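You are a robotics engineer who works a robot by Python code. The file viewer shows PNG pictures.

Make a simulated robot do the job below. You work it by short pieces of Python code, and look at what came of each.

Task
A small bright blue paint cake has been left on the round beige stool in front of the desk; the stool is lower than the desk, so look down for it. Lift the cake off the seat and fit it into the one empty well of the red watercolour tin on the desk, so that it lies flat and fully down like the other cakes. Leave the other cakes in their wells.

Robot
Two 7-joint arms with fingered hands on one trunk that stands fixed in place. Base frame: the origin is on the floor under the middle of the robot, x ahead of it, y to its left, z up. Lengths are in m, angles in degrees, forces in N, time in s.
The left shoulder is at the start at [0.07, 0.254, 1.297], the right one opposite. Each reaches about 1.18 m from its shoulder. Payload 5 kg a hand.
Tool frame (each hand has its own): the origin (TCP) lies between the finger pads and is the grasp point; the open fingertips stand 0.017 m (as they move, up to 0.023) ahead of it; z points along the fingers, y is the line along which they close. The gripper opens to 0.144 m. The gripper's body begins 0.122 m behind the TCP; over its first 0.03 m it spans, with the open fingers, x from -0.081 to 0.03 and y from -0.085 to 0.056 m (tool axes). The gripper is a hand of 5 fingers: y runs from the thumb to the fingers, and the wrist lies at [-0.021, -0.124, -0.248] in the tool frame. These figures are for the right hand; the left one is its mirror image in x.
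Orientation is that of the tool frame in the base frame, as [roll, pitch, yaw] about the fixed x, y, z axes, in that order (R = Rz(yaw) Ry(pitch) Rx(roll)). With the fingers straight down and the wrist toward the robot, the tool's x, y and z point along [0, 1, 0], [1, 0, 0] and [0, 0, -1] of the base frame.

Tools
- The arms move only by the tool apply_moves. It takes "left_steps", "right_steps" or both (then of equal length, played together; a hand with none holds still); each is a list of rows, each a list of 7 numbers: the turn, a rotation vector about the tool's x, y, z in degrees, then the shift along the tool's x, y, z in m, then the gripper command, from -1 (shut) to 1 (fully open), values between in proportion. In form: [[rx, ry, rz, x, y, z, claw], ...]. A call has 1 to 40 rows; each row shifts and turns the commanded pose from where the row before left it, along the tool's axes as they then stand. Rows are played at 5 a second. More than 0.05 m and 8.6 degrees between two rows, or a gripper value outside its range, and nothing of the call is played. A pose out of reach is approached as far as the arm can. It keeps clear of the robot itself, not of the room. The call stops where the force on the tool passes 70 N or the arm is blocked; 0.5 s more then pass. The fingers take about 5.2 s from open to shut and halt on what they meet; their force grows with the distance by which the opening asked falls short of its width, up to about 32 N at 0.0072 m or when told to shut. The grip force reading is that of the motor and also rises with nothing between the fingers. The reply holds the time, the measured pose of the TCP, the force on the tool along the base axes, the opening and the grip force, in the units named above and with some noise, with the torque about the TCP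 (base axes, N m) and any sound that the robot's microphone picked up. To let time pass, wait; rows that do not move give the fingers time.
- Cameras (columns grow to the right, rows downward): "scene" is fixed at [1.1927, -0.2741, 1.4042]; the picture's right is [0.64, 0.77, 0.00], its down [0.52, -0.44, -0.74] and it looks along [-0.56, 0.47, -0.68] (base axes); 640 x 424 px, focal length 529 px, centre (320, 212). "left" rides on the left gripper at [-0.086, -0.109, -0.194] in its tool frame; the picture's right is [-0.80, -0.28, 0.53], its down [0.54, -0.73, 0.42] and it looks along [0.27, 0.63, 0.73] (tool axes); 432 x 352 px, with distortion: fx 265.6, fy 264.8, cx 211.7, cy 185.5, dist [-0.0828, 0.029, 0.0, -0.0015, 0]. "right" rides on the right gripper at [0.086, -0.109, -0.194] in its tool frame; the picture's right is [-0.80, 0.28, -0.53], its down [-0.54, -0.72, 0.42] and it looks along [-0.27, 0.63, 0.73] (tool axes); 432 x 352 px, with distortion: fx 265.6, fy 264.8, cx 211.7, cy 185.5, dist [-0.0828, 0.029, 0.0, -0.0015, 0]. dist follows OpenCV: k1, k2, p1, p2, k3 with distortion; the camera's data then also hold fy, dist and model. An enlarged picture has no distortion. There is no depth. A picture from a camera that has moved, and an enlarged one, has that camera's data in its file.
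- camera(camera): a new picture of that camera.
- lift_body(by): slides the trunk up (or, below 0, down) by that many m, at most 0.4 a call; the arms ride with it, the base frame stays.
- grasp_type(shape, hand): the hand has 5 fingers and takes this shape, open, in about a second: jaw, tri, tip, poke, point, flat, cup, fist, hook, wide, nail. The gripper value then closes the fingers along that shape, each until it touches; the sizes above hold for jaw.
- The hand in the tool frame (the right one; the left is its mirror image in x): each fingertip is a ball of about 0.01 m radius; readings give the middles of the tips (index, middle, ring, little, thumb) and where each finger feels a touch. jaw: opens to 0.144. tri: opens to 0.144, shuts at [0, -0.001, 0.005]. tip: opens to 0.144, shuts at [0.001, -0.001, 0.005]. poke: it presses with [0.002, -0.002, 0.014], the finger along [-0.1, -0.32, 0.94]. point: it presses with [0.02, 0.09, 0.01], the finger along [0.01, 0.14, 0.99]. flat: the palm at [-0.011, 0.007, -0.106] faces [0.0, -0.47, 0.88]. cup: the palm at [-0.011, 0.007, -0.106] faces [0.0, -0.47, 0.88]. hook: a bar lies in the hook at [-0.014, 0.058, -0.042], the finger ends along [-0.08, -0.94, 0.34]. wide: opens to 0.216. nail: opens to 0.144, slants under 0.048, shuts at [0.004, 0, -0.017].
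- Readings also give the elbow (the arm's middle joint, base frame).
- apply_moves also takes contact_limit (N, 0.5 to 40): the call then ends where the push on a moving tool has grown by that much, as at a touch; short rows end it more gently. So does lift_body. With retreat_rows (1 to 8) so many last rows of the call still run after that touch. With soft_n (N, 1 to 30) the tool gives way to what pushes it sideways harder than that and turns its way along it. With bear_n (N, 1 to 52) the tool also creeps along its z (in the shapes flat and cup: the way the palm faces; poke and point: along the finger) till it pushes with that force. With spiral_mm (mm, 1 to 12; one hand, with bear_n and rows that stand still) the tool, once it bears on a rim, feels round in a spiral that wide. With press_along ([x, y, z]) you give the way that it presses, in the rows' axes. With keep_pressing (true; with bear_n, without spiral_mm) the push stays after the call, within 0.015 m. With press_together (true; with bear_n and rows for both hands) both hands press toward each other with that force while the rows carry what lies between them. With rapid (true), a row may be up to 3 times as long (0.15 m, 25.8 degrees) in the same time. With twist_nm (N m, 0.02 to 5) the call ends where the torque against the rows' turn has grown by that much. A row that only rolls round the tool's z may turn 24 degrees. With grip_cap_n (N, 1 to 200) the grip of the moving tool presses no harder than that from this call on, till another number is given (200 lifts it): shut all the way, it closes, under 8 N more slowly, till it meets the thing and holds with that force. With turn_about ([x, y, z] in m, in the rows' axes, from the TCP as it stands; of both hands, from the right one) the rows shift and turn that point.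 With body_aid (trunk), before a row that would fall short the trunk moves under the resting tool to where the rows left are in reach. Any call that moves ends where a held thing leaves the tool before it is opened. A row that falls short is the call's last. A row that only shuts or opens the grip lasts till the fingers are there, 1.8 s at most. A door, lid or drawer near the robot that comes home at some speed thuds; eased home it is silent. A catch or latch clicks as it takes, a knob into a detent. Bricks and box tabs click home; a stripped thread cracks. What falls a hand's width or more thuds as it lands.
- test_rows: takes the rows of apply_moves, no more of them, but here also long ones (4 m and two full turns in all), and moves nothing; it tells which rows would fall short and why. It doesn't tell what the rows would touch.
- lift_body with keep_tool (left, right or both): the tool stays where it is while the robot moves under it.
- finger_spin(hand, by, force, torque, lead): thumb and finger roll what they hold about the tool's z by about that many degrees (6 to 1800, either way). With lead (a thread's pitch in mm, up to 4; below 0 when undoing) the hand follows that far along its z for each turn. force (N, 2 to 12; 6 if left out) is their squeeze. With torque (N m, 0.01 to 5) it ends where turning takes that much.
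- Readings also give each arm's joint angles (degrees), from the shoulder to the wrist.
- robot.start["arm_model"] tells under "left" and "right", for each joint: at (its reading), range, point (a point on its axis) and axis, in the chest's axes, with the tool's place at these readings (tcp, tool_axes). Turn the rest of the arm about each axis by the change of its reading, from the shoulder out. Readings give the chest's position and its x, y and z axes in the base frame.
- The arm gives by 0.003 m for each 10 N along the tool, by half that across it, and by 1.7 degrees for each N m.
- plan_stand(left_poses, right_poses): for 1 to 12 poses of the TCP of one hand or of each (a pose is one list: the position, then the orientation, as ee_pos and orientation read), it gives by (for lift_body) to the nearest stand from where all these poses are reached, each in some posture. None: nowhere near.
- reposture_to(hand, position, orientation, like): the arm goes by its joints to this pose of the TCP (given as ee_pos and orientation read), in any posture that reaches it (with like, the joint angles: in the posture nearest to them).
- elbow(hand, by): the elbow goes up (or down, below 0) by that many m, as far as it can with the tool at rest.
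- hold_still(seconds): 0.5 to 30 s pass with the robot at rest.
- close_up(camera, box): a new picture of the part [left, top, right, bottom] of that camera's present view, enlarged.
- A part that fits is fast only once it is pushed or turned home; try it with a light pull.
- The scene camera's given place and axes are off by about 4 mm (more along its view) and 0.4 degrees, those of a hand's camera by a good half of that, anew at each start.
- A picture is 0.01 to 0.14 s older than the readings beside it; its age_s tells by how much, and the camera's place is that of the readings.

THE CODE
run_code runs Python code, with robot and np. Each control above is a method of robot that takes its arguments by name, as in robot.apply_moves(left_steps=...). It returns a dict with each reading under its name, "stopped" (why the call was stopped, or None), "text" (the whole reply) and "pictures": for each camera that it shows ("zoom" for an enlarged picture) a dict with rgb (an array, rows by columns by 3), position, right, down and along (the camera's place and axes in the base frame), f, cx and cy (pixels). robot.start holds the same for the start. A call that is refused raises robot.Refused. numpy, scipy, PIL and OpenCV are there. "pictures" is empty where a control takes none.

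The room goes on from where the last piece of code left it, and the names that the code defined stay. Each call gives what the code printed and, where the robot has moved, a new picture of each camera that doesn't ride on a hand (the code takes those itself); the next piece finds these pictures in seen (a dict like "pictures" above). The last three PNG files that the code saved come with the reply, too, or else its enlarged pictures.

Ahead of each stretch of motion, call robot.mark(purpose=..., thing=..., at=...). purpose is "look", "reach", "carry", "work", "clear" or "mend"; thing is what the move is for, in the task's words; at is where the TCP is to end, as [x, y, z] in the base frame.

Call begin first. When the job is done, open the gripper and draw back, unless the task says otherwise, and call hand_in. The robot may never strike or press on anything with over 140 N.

Request:
begin()

```text
The code runs in /workdir/runs/start0.
time_s: 0.0
left_ee_pos: [0.6087, 0.391, 0.9311]
left_orientation: [-179.9, -0.1, 90.0]
left_contact_force: [0.2, 0.6, -0.6]
left_wrist_torque: [-0.03, 0.03, -0.01]
left_finger_gap: 0.1436
left_grip_force: 0.1
left_shape: jaw
left_fingertips: [[-0.0096, 0.0813, 0.0049], [0.0157, 0.0823, 0.0055], [0.0386, 0.0828, 0.0001], [0.0611, 0.0796, -0.0266], [-0.0004, -0.0829, 0.0027]]
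left_joint angles: [6.5, 46.0, -0.7, 129.0, 37.7, -88.4, 27.4]
left_elbow: [0.1437, 0.5906, 0.9786]
right_ee_pos: [0.8264, -0.216, 1.0275]
right_orientation: [-179.9, 0.1, 90.0]
right_contact_force: [0.0, 0.8, 0.5]
right_wrist_torque: [-0.01, 0.03, -0.03]
right_finger_gap: 0.1437
right_grip_force: 0.1
right_shape: jaw
right_fingertips: [[0.0092, 0.0807, 0.0051], [-0.0161, 0.0817, 0.0059], [-0.0391, 0.0824, -0.0001], [-0.0615, 0.0795, -0.0258], [0.0002, -0.0829, 0.0024]]
right_joint angles: [49.1, 28.5, -31.7, 101.3, 30.6, -95.7, 33.3]
right_elbow: [0.4045, -0.4616, 1.0437]
trunk travel left (down, up): [-0.394, 0.546]
chest position: [0.0056, 0.0013, 1.2966]
chest axes: [[1.0, 0.0004, -0.005], [-0.0004, 1.0, -0.0008], [0.005, 0.0008, 1.0]]
at 0 s; pictures: scene
```

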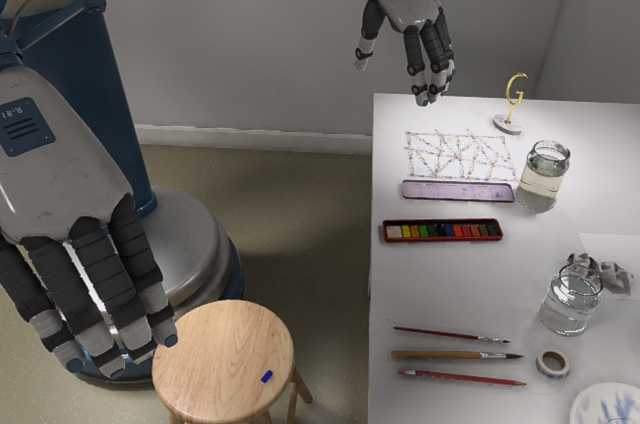

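```python
from PIL import Image
import cv2, json
print(robot.start.keys())
print({k:v for k,v in robot.start['pictures']['scene'].items() if k!='rgb'})
print(robot.start['arm_model'])
def save(p,name,scale=1):
    im=Image.fromarray(np.asarray(p['rgb']).astype(np.uint8))
    if scale!=1: im=im.resize((int(im.width*scale),int(im.height*scale)),Image.LANCZOS)
    im.save(name)
z1=robot.close_up(camera='scene',box=[370,170,530,276])
z2=robot.close_up(camera='scene',box=[215,340,321,410])
print(z1['text']); print({k:v for k,v in z1['pictures']['zoom'].items() if k!='rgb'}, z1['pictures']['zoom']['rgb'].shape)
save(z1['pictures']['zoom'],'z1.png',1.5); save(z2['pictures']['zoom'],'z2.png',1.5)
L0=robot.camera(camera='left')['pictures']['left']; R0=robot.camera(camera='right')['pictures']['right']
print({k:v for k,v in L0.items() if k!='rgb'})
print({k:v for k,v in R0.items() if k!='rgb'})
Image.fromarray(np.hstack([L0['rgb'],R0['rgb']])).resize((1728,704),Image.LANCZOS).save('h.png')
```

```text
dict_keys(['stopped', 'text', 'time_s', 'left_ee_pos', 'left_orientation', 'left_contact_force', 'left_wrist_torque', 'left_finger_gap', 'left_grip_force', 'left_shape', 'left_fingertips', 'left_joint angles', 'left_elbow', 'right_ee_pos', 'right_orientation', 'right_contact_force', 'right_wrist_torque', 'right_finger_gap', 'right_grip_force', 'right_shape', 'right_fingertips', 'right_joint angles', 'right_elbow', 'trunk travel left (down, up)', 'chest position', 'chest axes', 'pictures', 'arm_model'])
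{'position': array([ 1.1927, -0.2741,  1.4042]), 'right': array([0.6436, 0.7654, 0.    ]), 'down': array([ 0.5184, -0.4359, -0.7357]), 'along': array([-0.5631,  0.4735, -0.6773]), 'f': 528.7, 'cx': 320.0, 'cy': 212.0, 'age_s': 0.038}
{'left': {'at': [6.48, 45.98, -0.71, 128.99, 37.71, -88.44, 27.36], 'range': [[-66.0, 170.0], [-23.0, 147.0], [-147.0, 147.0], [2.0, 144.0], [-164.0, 164.0], [-115.0, 115.0], [-172.0, 172.0]], 'point': [[0.0635, 0.1706, 0.0009], [0.0635, 0.2526, 0.001], [0.075, 0.3537, -0.0958], [0.1368, 0.5891, -0.3179], [0.2607, 0.5451, -0.2626], [0.4725, 0.4101, -0.1103], [0.506, 0.4101, -0.1539]], 'axis': [[0.0, -1.0, -0.0008], [0.993, -0.0001, 0.1179], [-0.0819, -0.7197, 0.6895], [0.0724, -0.6943, -0.7161], [-0.721, 0.4596, -0.5185], [-0.3642, -0.888, -0.2807], [-0.6089, -0.001, 0.7932]], 'slides': [False, False, False, False, False, False, False], 'tcp': [0.599, 0.389, -0.3574], 'tool_axes': [[-0.0004, 1.0, 0.0009], [1.0, 0.0004, 0.009], [0.009, 0.0009, -1.0]]}, 'right': {'at': [49.14, 28.54, -31.7, 101.29, 30.58, -95.72, 33.27], 'range': [[-66.0, 170.0], [-23.0, 147.0], [-147.0, 147.0], [2.0, 144.0], [-164.0, 164.0], [-115.0, 115.0], [-172.0, 172.0]], 'point': [[0.0635, -0.1728, 0.0006], [0.0635, -0.2548, 0.0005], [0.1572, -0.3218, -0.0797], [0.402, -0.462, -0.25], [0.5129, -0.3998, -0.1854], [0.6888, -0.2395, -0.0132], [0.7223, -0.2395, -0.0569]], 'axis': [[0.0, -1.0, -0.0008], [-0.6503, 0.0006, -0.7596], [0.6673, -0.4773, -0.5717], [0.0329, -0.748, 0.6629], [0.599, 0.5457, 0.5861], [0.4354, -0.8362, 0.3335], [0.609, 0.0007, -0.7932]], 'slides': [False, False, False, False, False, False, False], 'tcp': [0.8154, -0.218, -0.2603], 'tool_axes': [[-0.0003, 1.0, 0.0007], [1.0, 0.0003, 0.009], [0.009, 0.0007, -1.0]]}}
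4.00 times; it has an f, cx and cy of its own
{'position': array([ 1.1927, -0.2741,  1.4042]), 'right': array([0.6436, 0.7654, 0.    ]), 'down': array([ 0.5184, -0.4359, -0.7357]), 'along': array([-0.5631,  0.4735, -0.6773]), 'f': 2114.8, 'cx': -200.0, 'cy': 168.0, 'age_s': 0.038} (424, 640, 3)
{'position': array([0.5003, 0.3046, 1.1239]), 'right': array([-0.2837, -0.7977, -0.5322]), 'down': array([-0.7268,  0.5409, -0.4235]), 'along': array([ 0.6257,  0.2667, -0.7331]), 'f': 265.6, 'cx': 211.7, 'cy': 185.5, 'fy': 264.8, 'dist': array([-0.0828,  0.029 ,  0.    , -0.0015,  0.    ]), 'model': 'radial', 'age_s': 0.044}
{'position': array([ 0.7171, -0.1291,  1.2211]), 'right': array([ 0.2845, -0.7947,  0.5363]), 'down': array([-0.7256, -0.5441, -0.4212]), 'along': array([ 0.6265, -0.2693, -0.7314]), 'f': 265.6, 'cx': 211.7, 'cy': 185.5, 'fy': 264.8, 'dist': array([-0.0828,  0.029 ,  0.    , -0.0015,  0.    ]), 'model': 'radial', 'age_s': 0.022}
at 0 s; pictures: z1.png, z2.png, h.png
```

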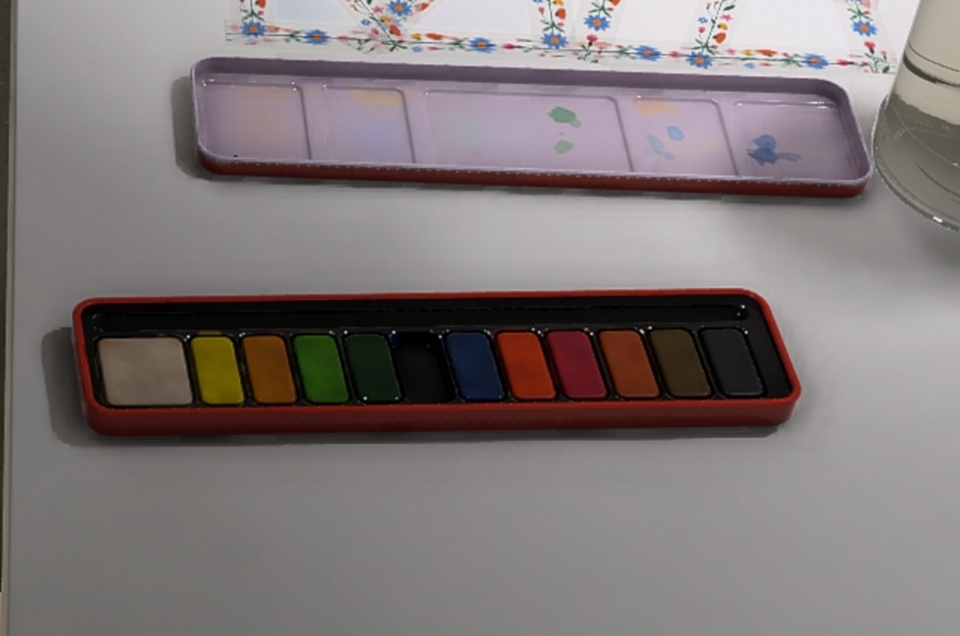

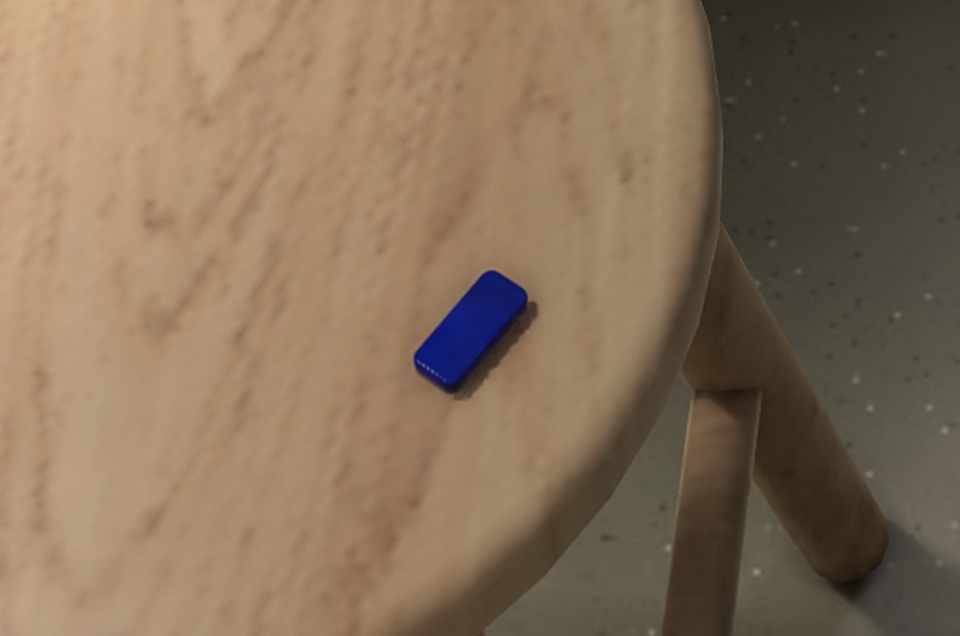

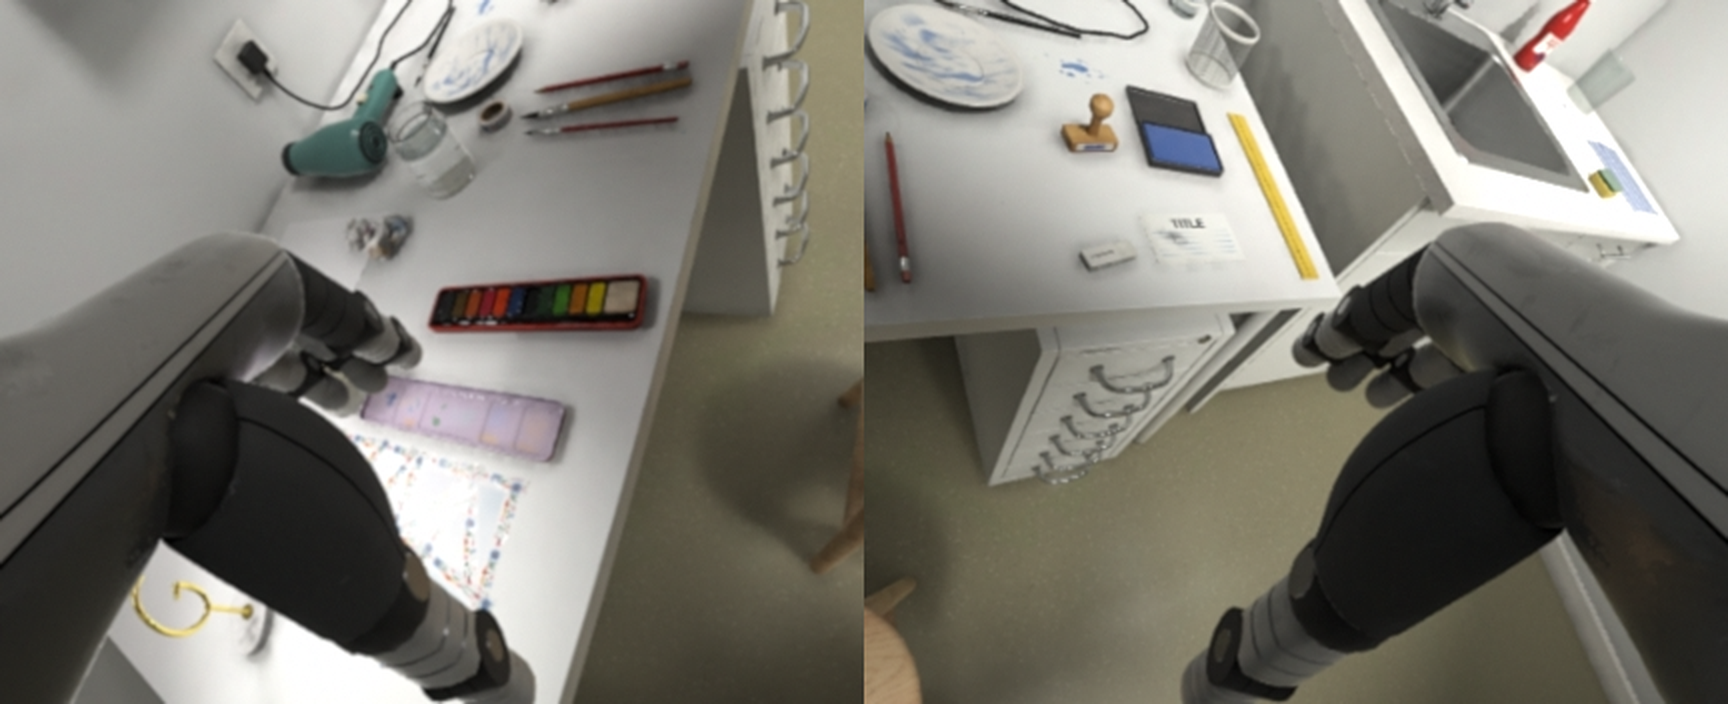

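```python
from scipy.spatial.transform import Rotation as Rot
def ray(p,u,v):
    if 'dist' in p:
        K=np.array([[p['f'],0,p['cx']],[0,p['fy'],p['cy']],[0,0,1]])
        x,y=cv2.undistortPoints(np.array([[[u,v]]],float),K,np.array(p['dist']))[0,0]
    else:
        x=(u-p['cx'])/p['f']; y=(v-p['cy'])/p.get('fy',p['f'])
    d=x*p['right']+y*p['down']+p['along']
    return np.array(p['position']),d/np.linalg.norm(d)
def onz(p,u,v,z):
    o,d=ray(p,u,v); return o+d*(z-o[2])/d[2]
def tri(*rays):
    A=np.zeros((3,3));b=np.zeros(3)
    for o,d in rays:
        M=np.eye(3)-np.outer(d,d);A+=M;b+=M@o
    X=np.linalg.solve(A,b)
    return X,[float(np.linalg.norm(np.cross(X-o,d))) for o,d in rays]
def proj(p,X):
    X=np.atleast_2d(X)-p['position']
    x=X@p['right']/(X@p['along']); y=X@p['down']/(X@p['along'])
    if 'dist' in p:
        k1,k2,p1,p2,k3=p['dist']; r2=x*x+y*y; k=1+k1*r2+k2*r2**2+k3*r2**3
        x,y=x*k+2*p1*x*y+p2*(r2+2*x*x), y*k+p1*(r2+2*y*y)+2*p2*x*y
    return np.stack([p['cx']+p['f']*x,p['cy']+p.get('fy',p['f'])*y],1)
def zoom(cam,box):
    return robot.close_up(camera=cam,box=[float(b) for b in box])['pictures']['zoom']
def savg(p,name,scale=2,g=0.6):
    a=(255*(np.asarray(p['rgb'])/255.)**g).astype(np.uint8)
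    im=Image.fromarray(a); im.resize((int(im.width*scale),int(im.height*scale)),Image.LANCZOS).save(name)
S_tin=zoom('scene',[388,195,494.67,265.67])
L_tin=zoom('left',[210,105,330,203])
L_w=zoom('left',[230,121,302,180])
for p in (S_tin,L_tin,L_w): print({k:v for k,v in p.items() if k!='rgb'},p['rgb'].shape)
savg(S_tin,'a.png');savg(L_tin,'b.png',3);savg(L_w,'c.png',3)
```

```text
{'position': array([ 1.1927, -0.2741,  1.4042]), 'right': array([0.6436, 0.7654, 0.    ]), 'down': array([ 0.5184, -0.4359, -0.7357]), 'along': array([-0.5631,  0.4735, -0.6773]), 'f': 3170.7, 'cx': -407.8, 'cy': 102.0, 'age_s': 0.038} (424, 640, 3)
{'position': array([0.5003, 0.3046, 1.1239]), 'right': array([-0.2837, -0.7977, -0.5322]), 'down': array([-0.7268,  0.5409, -0.4235]), 'along': array([ 0.6257,  0.2667, -0.7331]), 'f': 922.9, 'cx': 8.2, 'cy': 287.4, 'age_s': 0.044} (349, 432, 3)
{'position': array([0.5003, 0.3046, 1.1239]), 'right': array([-0.2837, -0.7977, -0.5322]), 'down': array([-0.7268,  0.5409, -0.4235]), 'along': array([ 0.6257,  0.2667, -0.7331]), 'f': 1541.9, 'cx': -103.6, 'cy': 381.4, 'age_s': 0.044} (349, 432, 3)
at 0 s; pictures: a.png, b.png, c.png
```

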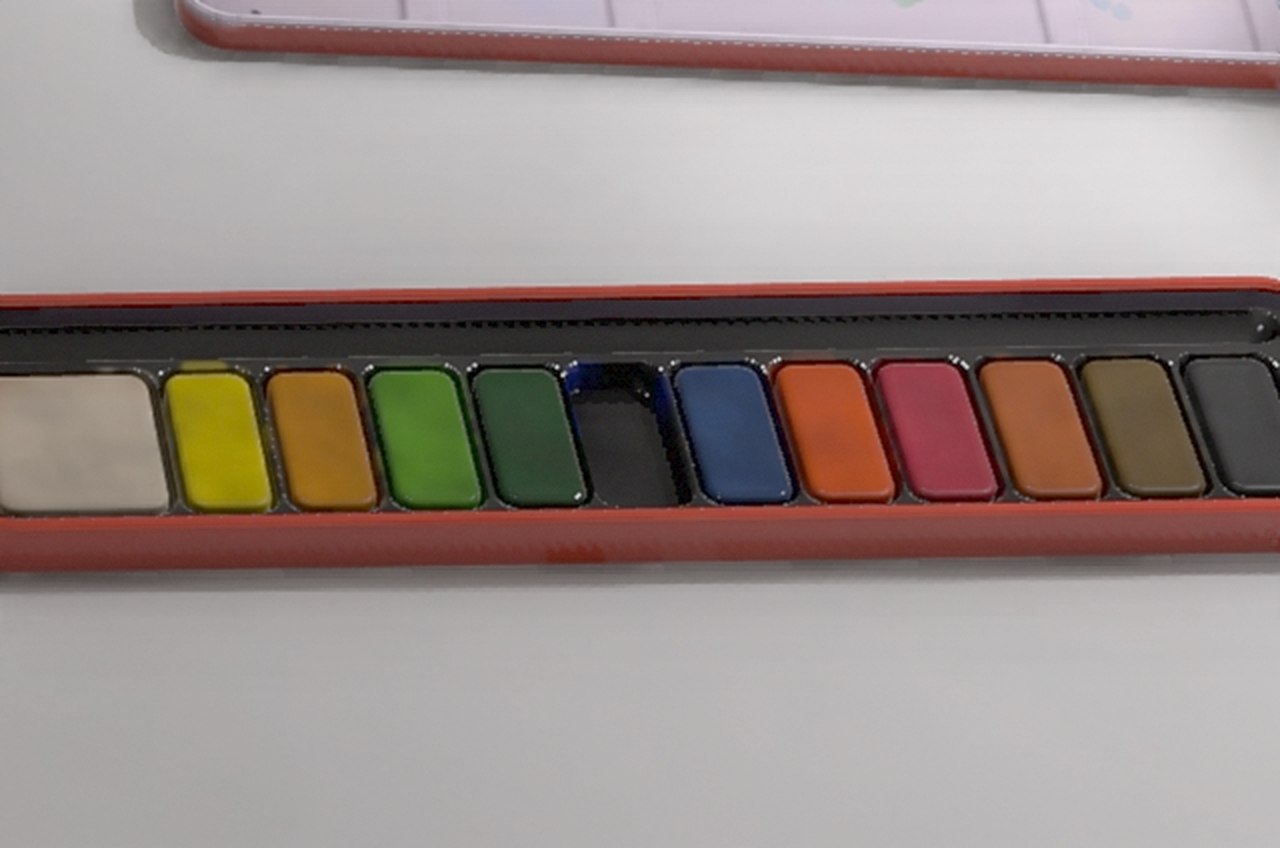

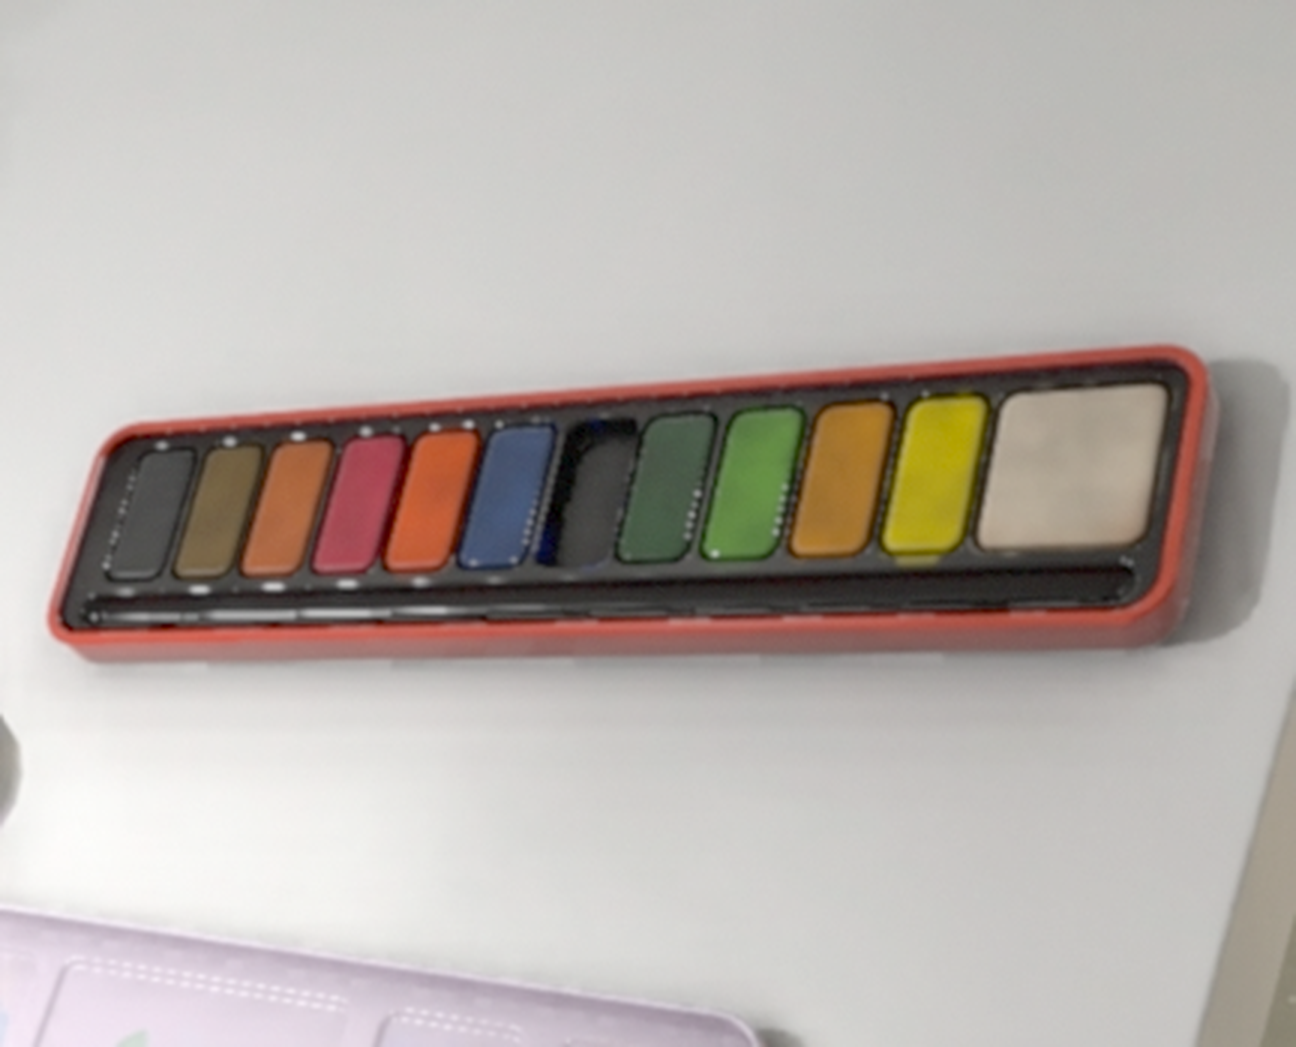

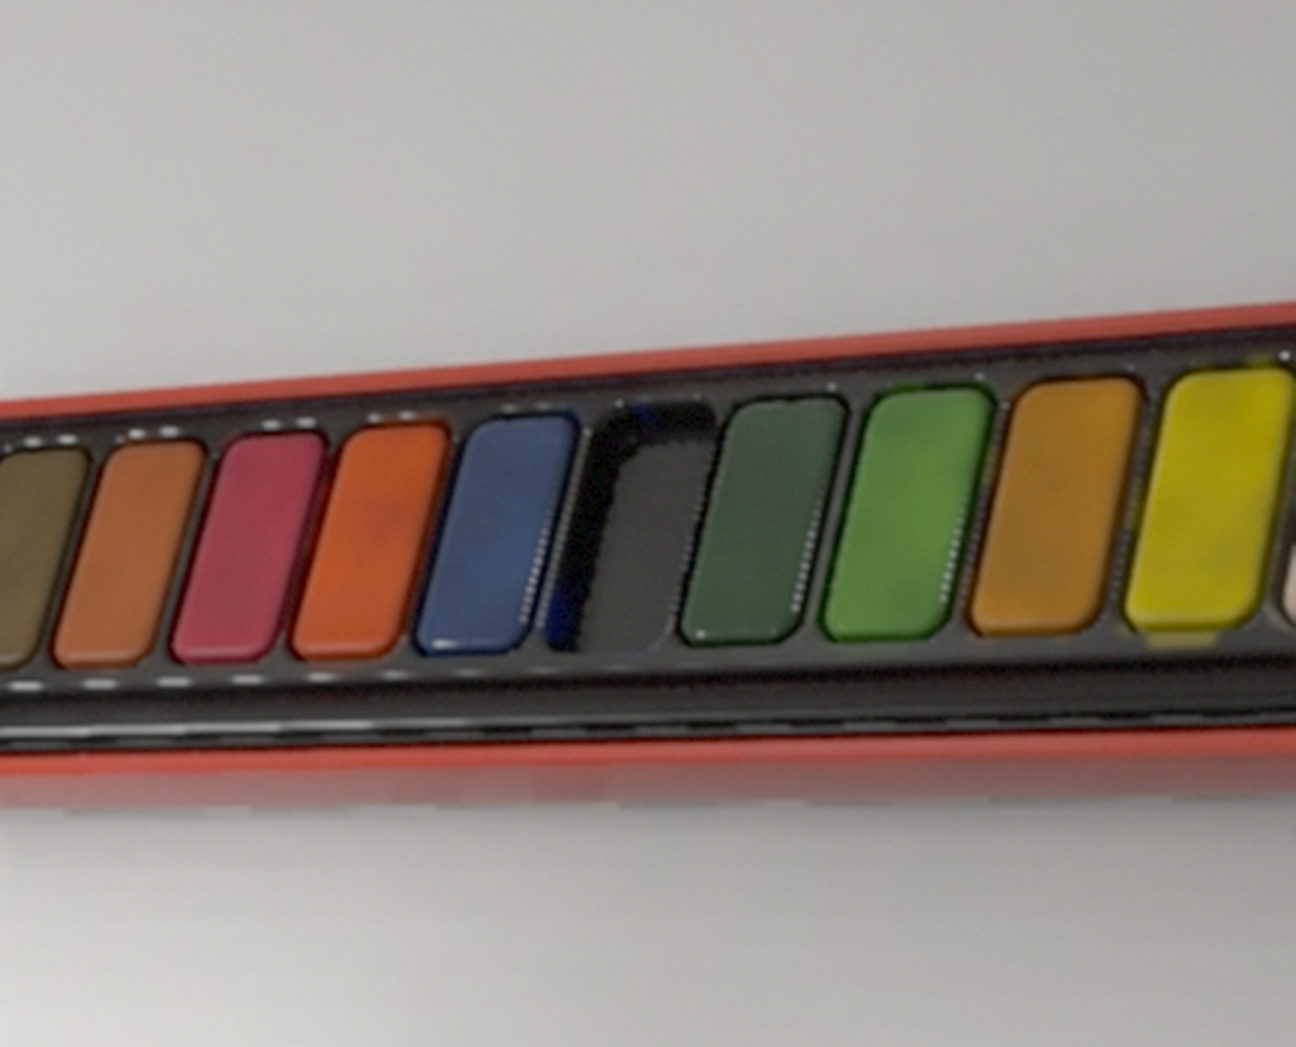

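```python
s_pts={'yellow':(218,441),'ochre':(322,439),'green':(425,437),'dgreen':(528,435),'blue':(733,432),'orange':(835,430),'crimson':(937,428),'sienna':(1040,427),'olive':(1143,425)}
l_pts={'yellow':(936,475),'ochre':(843,480),'green':(753,483),'dgreen':(666,488),'blue':(508,496),'orange':(434,500),'crimson':(360,504),'sienna':(288,507),'olive':(218,511)}
W={}
for k in s_pts:
    X,e=tri(ray(S_tin,s_pts[k][0]/2,s_pts[k][1]/2),ray(L_tin,l_pts[k][0]/3,l_pts[k][1]/3)); W[k]=X
    print(k,X.round(4),np.round(e,4))
d=W['olive']-W['yellow']; print(np.degrees(np.arctan2(d[1],d[0])),np.linalg.norm(d)/9)
zt=np.mean([w[2] for w in W.values()])
for uv in [(366,368),(458,366),(485,507),(390,509)]: print(onz(S_tin,uv[0]/2,uv[1]/2,zt).round(4))
S_cake=z2['pictures']['zoom']
for z in (0.42,0.45,0.48,0.52,0.56,0.6):
    c=[onz(S_cake,u/1.5,v/1.5,z) for u,v in [(489,266),(531,294),(453,387),(411,358)]]
    d=c[0]+c[1]-c[2]-c[3]
    print(z,np.mean(c,0).round(4),[round(float(np.linalg.norm(c[i]-c[(i+1)%4])),4) for i in range(4)],np.degrees(np.arctan2(d[1],d[0])))
savg(zoom('scene',[130,280,347,424]),'a.png',2,0.8)
savg(zoom('scene',[247,363,287,389.5]),'b.png',2,0.7)
savg(zoom('scene',[420,216,460,242.5]),'c.png',2,0.6)
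```

```text
yellow [0.7825 0.2717 0.7447] [0.0012 0.0012]
ochre [0.792  0.2838 0.7447] [0.0012 0.0012]
green [0.8017 0.2956 0.745 ] [0.0013 0.0013]
dgreen [0.8112 0.3077 0.745 ] [0.0014 0.0014]
blue [0.8302 0.3312 0.745 ] [0.0011 0.0011]
orange [0.8395 0.3429 0.745 ] [0.001 0.001]
crimson [0.849  0.3548 0.745 ] [0.001 0.001]
sienna [0.8587 0.3667 0.7451] [0.0011 0.0011]
olive [0.8682 0.3788 0.7451] [0.0012 0.0012]
51.325336307814325 0.015242551946810774
[0.7858 0.2985 0.745 ]
[0.7944 0.3094 0.745 ]
[0.8167 0.29   0.745 ]
[0.8081 0.2791 0.745 ]
0.42 [0.6851 0.0104 0.42  ] [0.0124, 0.0282, 0.0123, 0.0281] 105.34470209331842
0.45 [0.7006 0.0017 0.45  ] [0.012, 0.0273, 0.0119, 0.0273] 105.34470209331822
0.48 [ 0.7161 -0.007   0.48  ] [0.0116, 0.0265, 0.0116, 0.0264] 105.34470209331822
0.52 [ 0.7367 -0.0185  0.52  ] [0.0111, 0.0253, 0.0111, 0.0253] 105.34470209331836
0.56 [ 0.7573 -0.0301  0.56  ] [0.0106, 0.0242, 0.0106, 0.0241] 105.34470209331838
0.6 [ 0.778  -0.0416  0.6   ] [0.0101, 0.023, 0.0101, 0.023] 105.34470209331812
at 0 s; pictures: a.png, b.png, c.png
```

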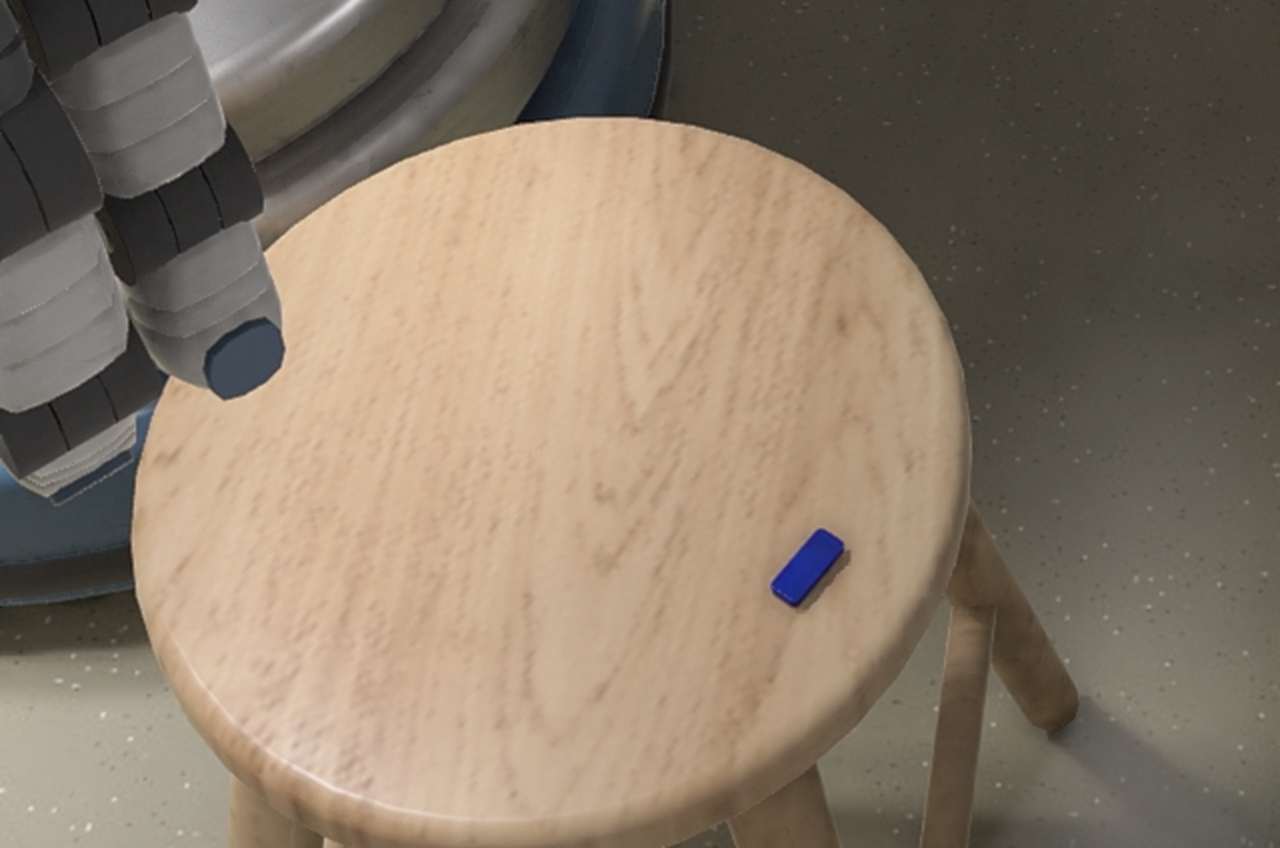

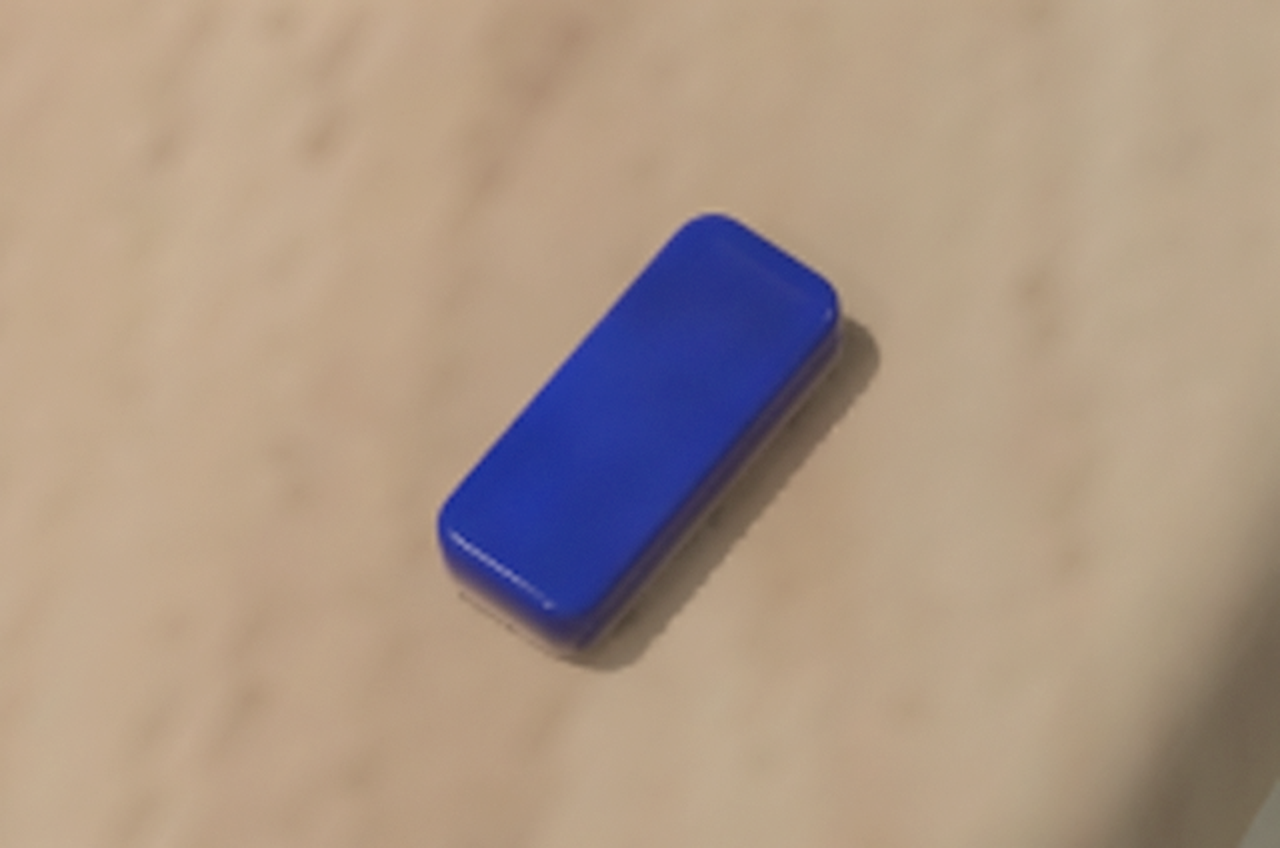

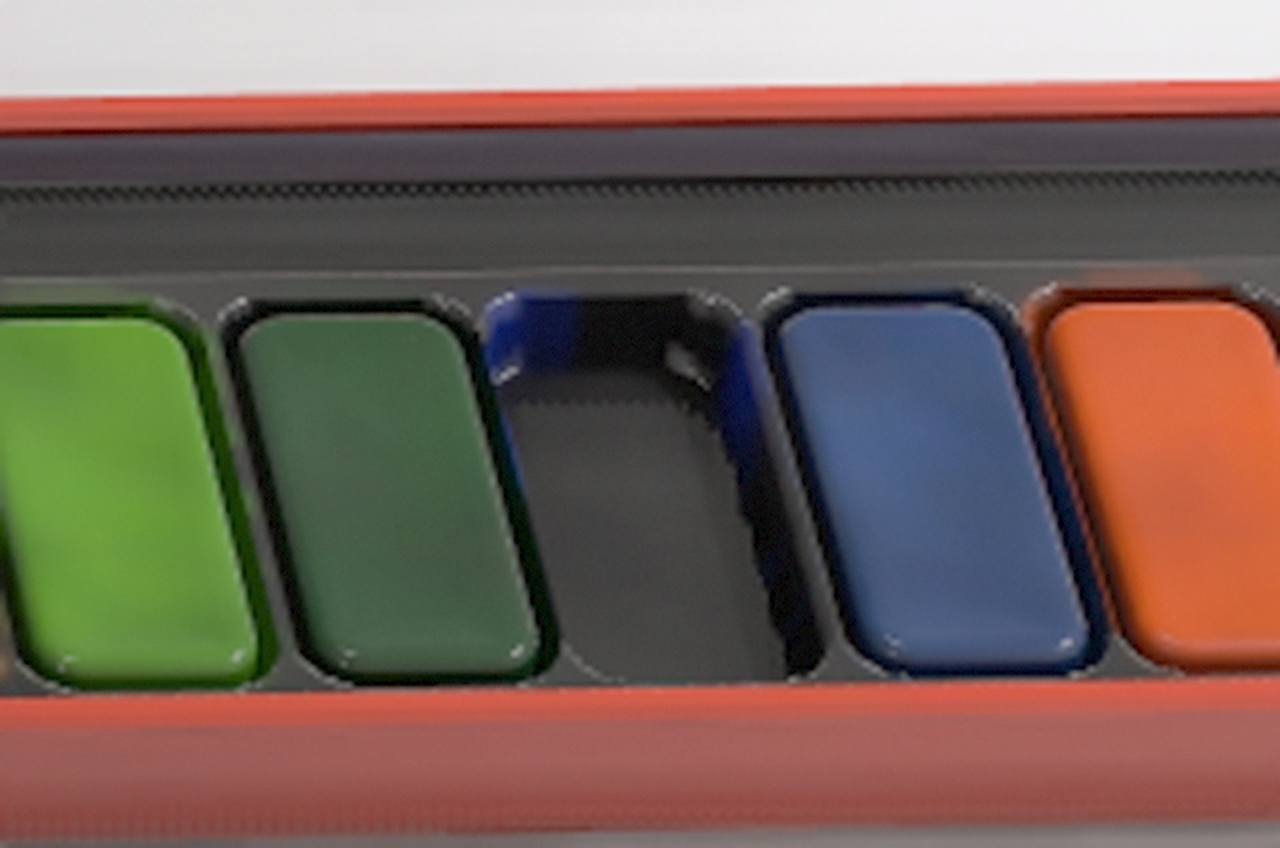

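```python
S0=robot.start['pictures']['scene']
print('desk edge',[onz(S0,u,v,0.736).round(3) for u,v in [(374,94),(371,230),(368,423)]])
print('stool',[onz(S0,u,v,0.446).round(3) for u,v in [(153,372),(295,356),(234,300),(212,424)]])
def Rm(o): return Rot.from_euler('xyz',o,degrees=True)
def rows_from(p0,R0_,poses,claws):
    rows=[];p=np.array(p0,float);R=R0_
    if np.isscalar(claws): claws=[claws]*len(poses)
    for (q,Q),c in zip(poses,claws):
        rv=(R.inv()*Q).as_rotvec(degrees=True); sh=R.inv().apply(np.array(q)-p)
        rows.append([*map(float,rv),*map(float,sh),float(c)]); p=np.array(q,float);R=Q
    return rows
from math import comb
def bez(ctrl,Ra,Rb,n,rot_end=1.0):
    ctrl=np.array(ctrl,float);m=len(ctrl)-1
    tt=np.linspace(0,1,400); P=sum(comb(m,i)*((1-tt)**(m-i)*tt**i)[:,None]*ctrl[i] for i in range(m+1))
    s=np.r_[0,np.cumsum(np.linalg.norm(np.diff(P,axis=0),axis=1))]; s=s/s[-1] if s[-1]>0 else tt
    out=[];rv=(Ra.inv()*Rb).as_rotvec()
    for k in range(1,n+1):
        u=k/n; e=u*u*(3-2*u)
        out.append((np.array([np.interp(e,s,P[:,j]) for j in range(3)]),Ra*Rot.from_rotvec(rv*min(1,e/rot_end))))
    return out
st=robot.start
p0=np.array(st['left_ee_pos']);Ra=Rm(st['left_orientation'])
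print(robot.plan_stand(left_poses=[[0.70,0.0,0.44,180,0,105.3],[0.82,0.32,0.74,180,0,141.3],[0.82,0.32,0.82,180,0,141.3]])['text'])
hover=np.array([0.699,0.005,0.52]);Rg=Rm([180,0,105.3])
path=bez([p0,[0.60,0.12,0.93],[0.69,0.01,0.78],hover],Ra,Rg,24)
rows=rows_from(p0,Ra,path,-0.68)
print(np.abs(np.array(rows))[:,3:6].max(), [q.round(3).tolist() for q,_ in path[::2]])
print(robot.test_rows(left_steps=rows+[[0,0,0,0,0,0.08,-0.68]])['text'])
Rw=Rm([180,0,141.3])
allp=path+[(np.array([0.699,0.005,0.44]),Rg),(np.array([0.69,0.06,0.78]),Rm([180,0,120])),(np.array([0.82,0.32,0.82]),Rw),(np.array([0.82,0.32,0.735]),Rw)]
r=robot.test_rows(left_steps=rows_from(p0,Ra,allp,-0.68));print(r)
```

```text
desk edge [array([0.394, 0.571, 0.736]), array([0.733, 0.233, 0.736]), array([ 0.988, -0.02 ,  0.736])]
stool [array([ 0.544, -0.168,  0.446]), array([0.699, 0.074, 0.446]), array([0.496, 0.057, 0.446]), array([ 0.713, -0.134,  0.446])]
by: -0.2
0.03497798329743582 [[0.609, 0.388, 0.931], [0.608, 0.363, 0.93], [0.609, 0.318, 0.927], [0.613, 0.258, 0.916], [0.622, 0.191, 0.892], [0.638, 0.126, 0.85], [0.657, 0.073, 0.79], [0.674, 0.039, 0.721], [0.687, 0.019, 0.653], [0.694, 0.01, 0.593], [0.698, 0.006, 0.548], [0.699, 0.005, 0.523]]
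every row is in reach
left fingertips at the last pose, as now bent (base frame): [[0.779, 0.016, 0.438], [0.773, 0.04, 0.437], [0.768, 0.063, 0.443], [0.759, 0.083, 0.469], [0.618, -0.019, 0.44]]
{'stopped': None, 'text': 'every row is in reach\nleft fingertips at the last pose, as now bent (base frame): [[0.877, 0.376, 0.732], [0.858, 0.393, 0.731], [0.84, 0.408, 0.737], [0.821, 0.419, 0.763], [0.767, 0.254, 0.735]]', 'every row is in reach': '', 'left fingertips at the last pose, as now bent (base frame)': [[0.877, 0.376, 0.732], [0.858, 0.393, 0.731], [0.84, 0.408, 0.737], [0.821, 0.419, 0.763], [0.767, 0.254, 0.735]], 'pictures': {}}
at 0 s; pictures: scene
```

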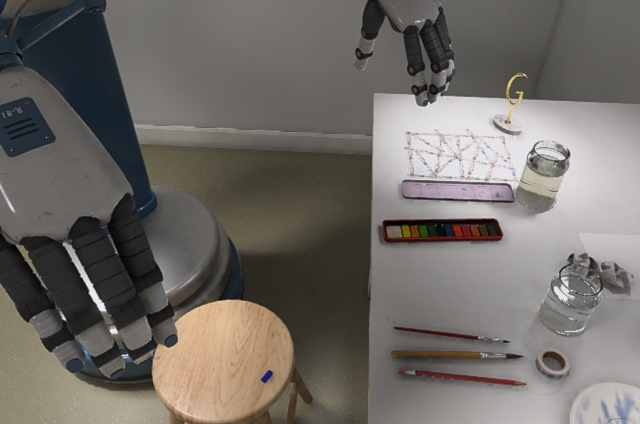

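```python
S_st=zoom('scene',[130,280,347,424])
S_w=zoom('scene',[420,216,460,242.5]); S_c=zoom('scene',[247,363,287,389.5])
rim=[(600,117),(500,127),(400,161),(300,220),(700,127),(800,166),(880,230),(940,315),(968,410),(150,420)]
im=np.array(R0['rgb']).copy(); im=cv2.resize(im,None,fx=4,fy=4,interpolation=cv2.INTER_CUBIC)
for z,col in ((0.41,(255,0,0)),(0.44,(0,255,0)),(0.47,(0,0,255)),(0.50,(255,255,0))):
    P=np.array([onz(S_st,u/2,v/2,z)[:2] for u,v in rim])
    s=np.linalg.lstsq(np.c_[2*P,np.ones(len(P))],(P**2).sum(1),rcond=None)[0]; rr=np.sqrt(s[2]+s[0]**2+s[1]**2)
    print(z,s[:2],rr)
    a=np.radians(np.arange(-40,80,1));C=np.c_[s[0]+rr*np.cos(a),s[1]+rr*np.sin(a),np.full(len(a),z)]
    for u,v in proj(R0,C): cv2.circle(im,(int(u*4),int(v*4)),1,col,-1)
Image.fromarray(im[1050:,:450]).resize((1125,895)).save('a.png')
# cake sizes
ax=np.array([np.cos(np.radians(51.3)),np.sin(np.radians(51.3)),0]);ay=np.array([-ax[1],ax[0],0])
f=lambda u,v: onz(S_w,u/2,v/2,0.745)
print('tin cake w',(f(1047,490)-f(817,490))@ax,'l',(f(900,304)-f(980,674))@ay)
print('well w',(f(792,490)-f(520,490))@ax,'l',(f(610,293)-f(700,684))@ay)
bx=np.array([np.cos(np.radians(15.3)),np.sin(np.radians(15.3)),0]);by=np.array([-bx[1],bx[0],0])
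g=lambda u,v: onz(S_c,u/2,v/2,0.45)
print('stool cake w',(g(715,468)-g(560,368))@bx,'l',(g(780,248)-g(500,580))@by)
```

```text
0.41 [ 0.58178601 -0.03006446] 0.15000990779773452
0.44 [ 0.60022034 -0.03742823] 0.14548335656666117
0.47 [ 0.61865468 -0.04479201] 0.14095680533559074
0.5 [ 0.63708902 -0.05215579] 0.13643025410451662
tin cake w 0.01272319619562248 l 0.029054006980391206
well w 0.015046562457431833 l 0.03072158408930433
stool cake w 0.012269533279916475 l 0.027751025425383474
at 0 s; pictures: a.png
```

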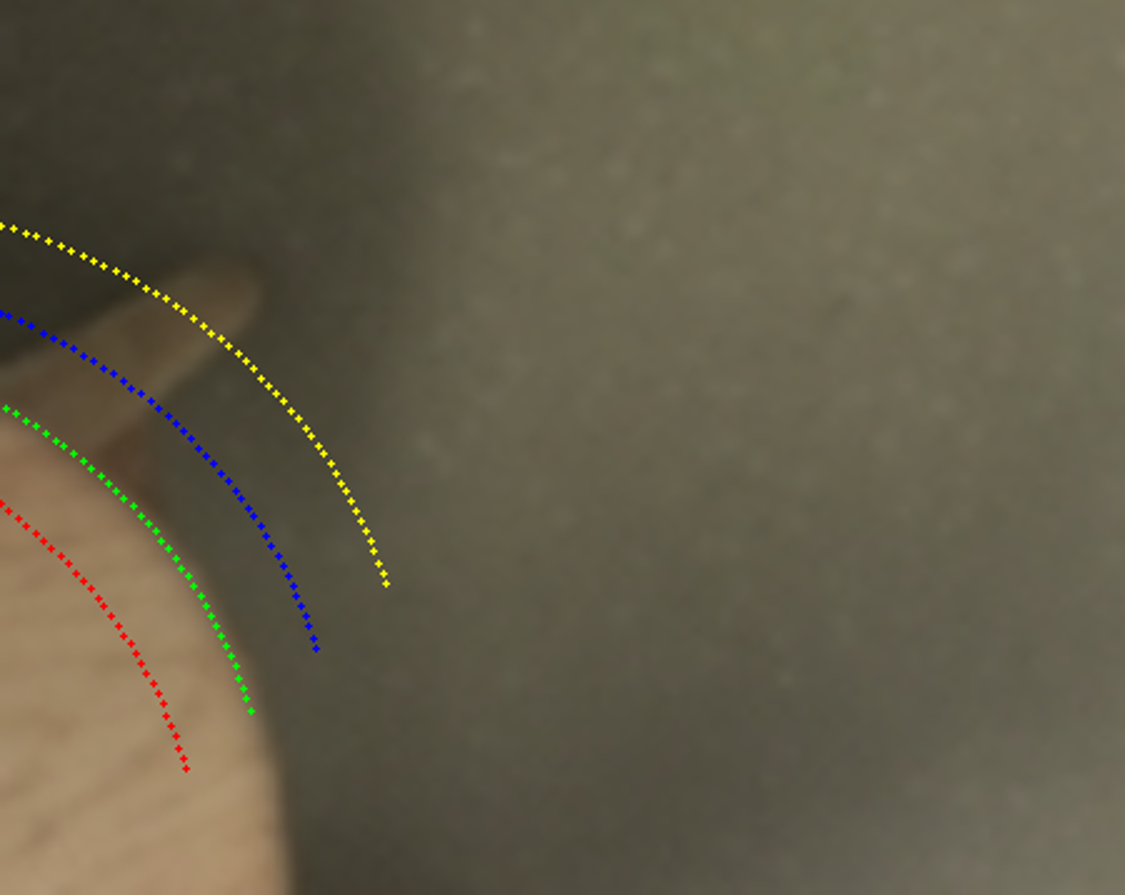

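```python
hover=np.array([0.699,0.0055,0.495])
robot.mark(purpose='reach',thing='blue paint cake',at=[0.699,0.0055,0.44])
r=robot.grasp_type(shape='nail',hand='left'); print(r['text'])
p0=np.array(r['left_ee_pos']);Ra=Rm(r['left_orientation'])
path=bez([p0,[0.60,0.12,0.93],[0.69,0.01,0.78],hover],Ra,Rg,25)
CL=-0.68
r=robot.apply_moves(left_steps=rows_from(p0,Ra,path,CL)); print(r['text'])
L1=robot.camera(camera='left')['pictures']['left']; save(L1,'a.png',2.5)
S1=zoom('scene',[215,325,321.67,395.67]); savg(S1,'b.png',2,0.8)
```

```text
time_s: 0.9
left_ee_pos: [0.6089, 0.391, 0.931]
left_orientation: [-179.9, 0.0, 90.1]
left_contact_force: [-0.6, 0.2, 0.2]
left_wrist_torque: [0.0, 0.02, 0.04]
left_finger_gap: 0.1401
left_grip_force: 0.1
left_shape: nail
left_fingertips: [[-0.0015, 0.076, 0.006], [0.013, -0.0051, -0.0613], [0.037, -0.0111, -0.0749], [0.0518, -0.0129, -0.0799], [-0.0004, -0.0829, 0.0027]]
left_joint angles: [6.5, 46.0, -0.7, 128.9, 37.7, -88.5, 27.4]
left_elbow: [0.1423, 0.5891, 0.979]
right_ee_pos: [0.8253, -0.2168, 1.0272]
right_orientation: [-179.9, 0.1, 90.0]
right_contact_force: [0.3, -0.2, 0.2]
right_wrist_torque: [0.0, -0.02, 0.02]
right_finger_gap: 0.1437
right_grip_force: 0.1
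right_shape: jaw
right_fingertips: [[0.0092, 0.0807, 0.0051], [-0.0161, 0.0817, 0.0059], [-0.0391, 0.0824, -0.0001], [-0.0615, 0.0795, -0.0258], [0.0002, -0.0829, 0.0024]]
right_joint angles: [49.1, 28.6, -31.7, 101.3, 30.6, -95.8, 33.2]
right_elbow: [0.4045, -0.4616, 1.0437]
trunk travel left (down, up): [-0.394, 0.546]
chest position: [0.0054, 0.0013, 1.2966]
chest axes: [[1.0, 0.0, -0.0049], [0.0, 1.0, -0.0008], [0.0049, 0.0008, 1.0]]
time_s: 7.2
left_ee_pos: [0.6971, 0.0033, 0.4977]
left_orientation: [-180.0, -0.1, 105.1]
left_contact_force: [-1.1, 0.5, -0.5]
left_wrist_torque: [-0.05, 0.01, -0.02]
left_finger_gap: 0.0232
left_grip_force: 0.1
left_shape: nail
left_fingertips: [[-0.0045, 0.0217, -0.0167], [0.0127, -0.0048, -0.0674], [0.0346, -0.0099, -0.0788], [0.0503, -0.0106, -0.0888], [-0.003, -0.0226, -0.0173]]
left_joint angles: [18.7, 3.7, -45.9, 68.4, -18.7, -61.4, 68.0]
left_elbow: [0.2444, 0.2616, 0.8597]
right_ee_pos: [0.826, -0.2194, 1.0264]
right_orientation: [-179.9, 0.0, 90.0]
right_contact_force: [0.1, 0.1, 0.0]
right_wrist_torque: [0.02, -0.01, 0.02]
right_finger_gap: 0.1437
right_grip_force: 0.1
right_shape: jaw
right_fingertips: [[0.0092, 0.0807, 0.0051], [-0.0161, 0.0817, 0.0059], [-0.0391, 0.0824, -0.0001], [-0.0615, 0.0795, -0.0258], [0.0002, -0.0829, 0.0024]]
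right_joint angles: [49.1, 28.6, -31.7, 101.4, 30.6, -95.8, 33.3]
right_elbow: [0.4045, -0.4616, 1.0437]
left joints allow a turn about the tool's z of: [70.0, -30.0]
trunk travel left (down, up): [-0.394, 0.546]
chest position: [0.0068, -0.0022, 1.2963]
chest axes: [[1.0, 0.0, -0.0054], [0.0, 1.0, 0.0011], [0.0054, -0.0011, 1.0]]
at 7 s; pictures: scene, a.png, b.png
```

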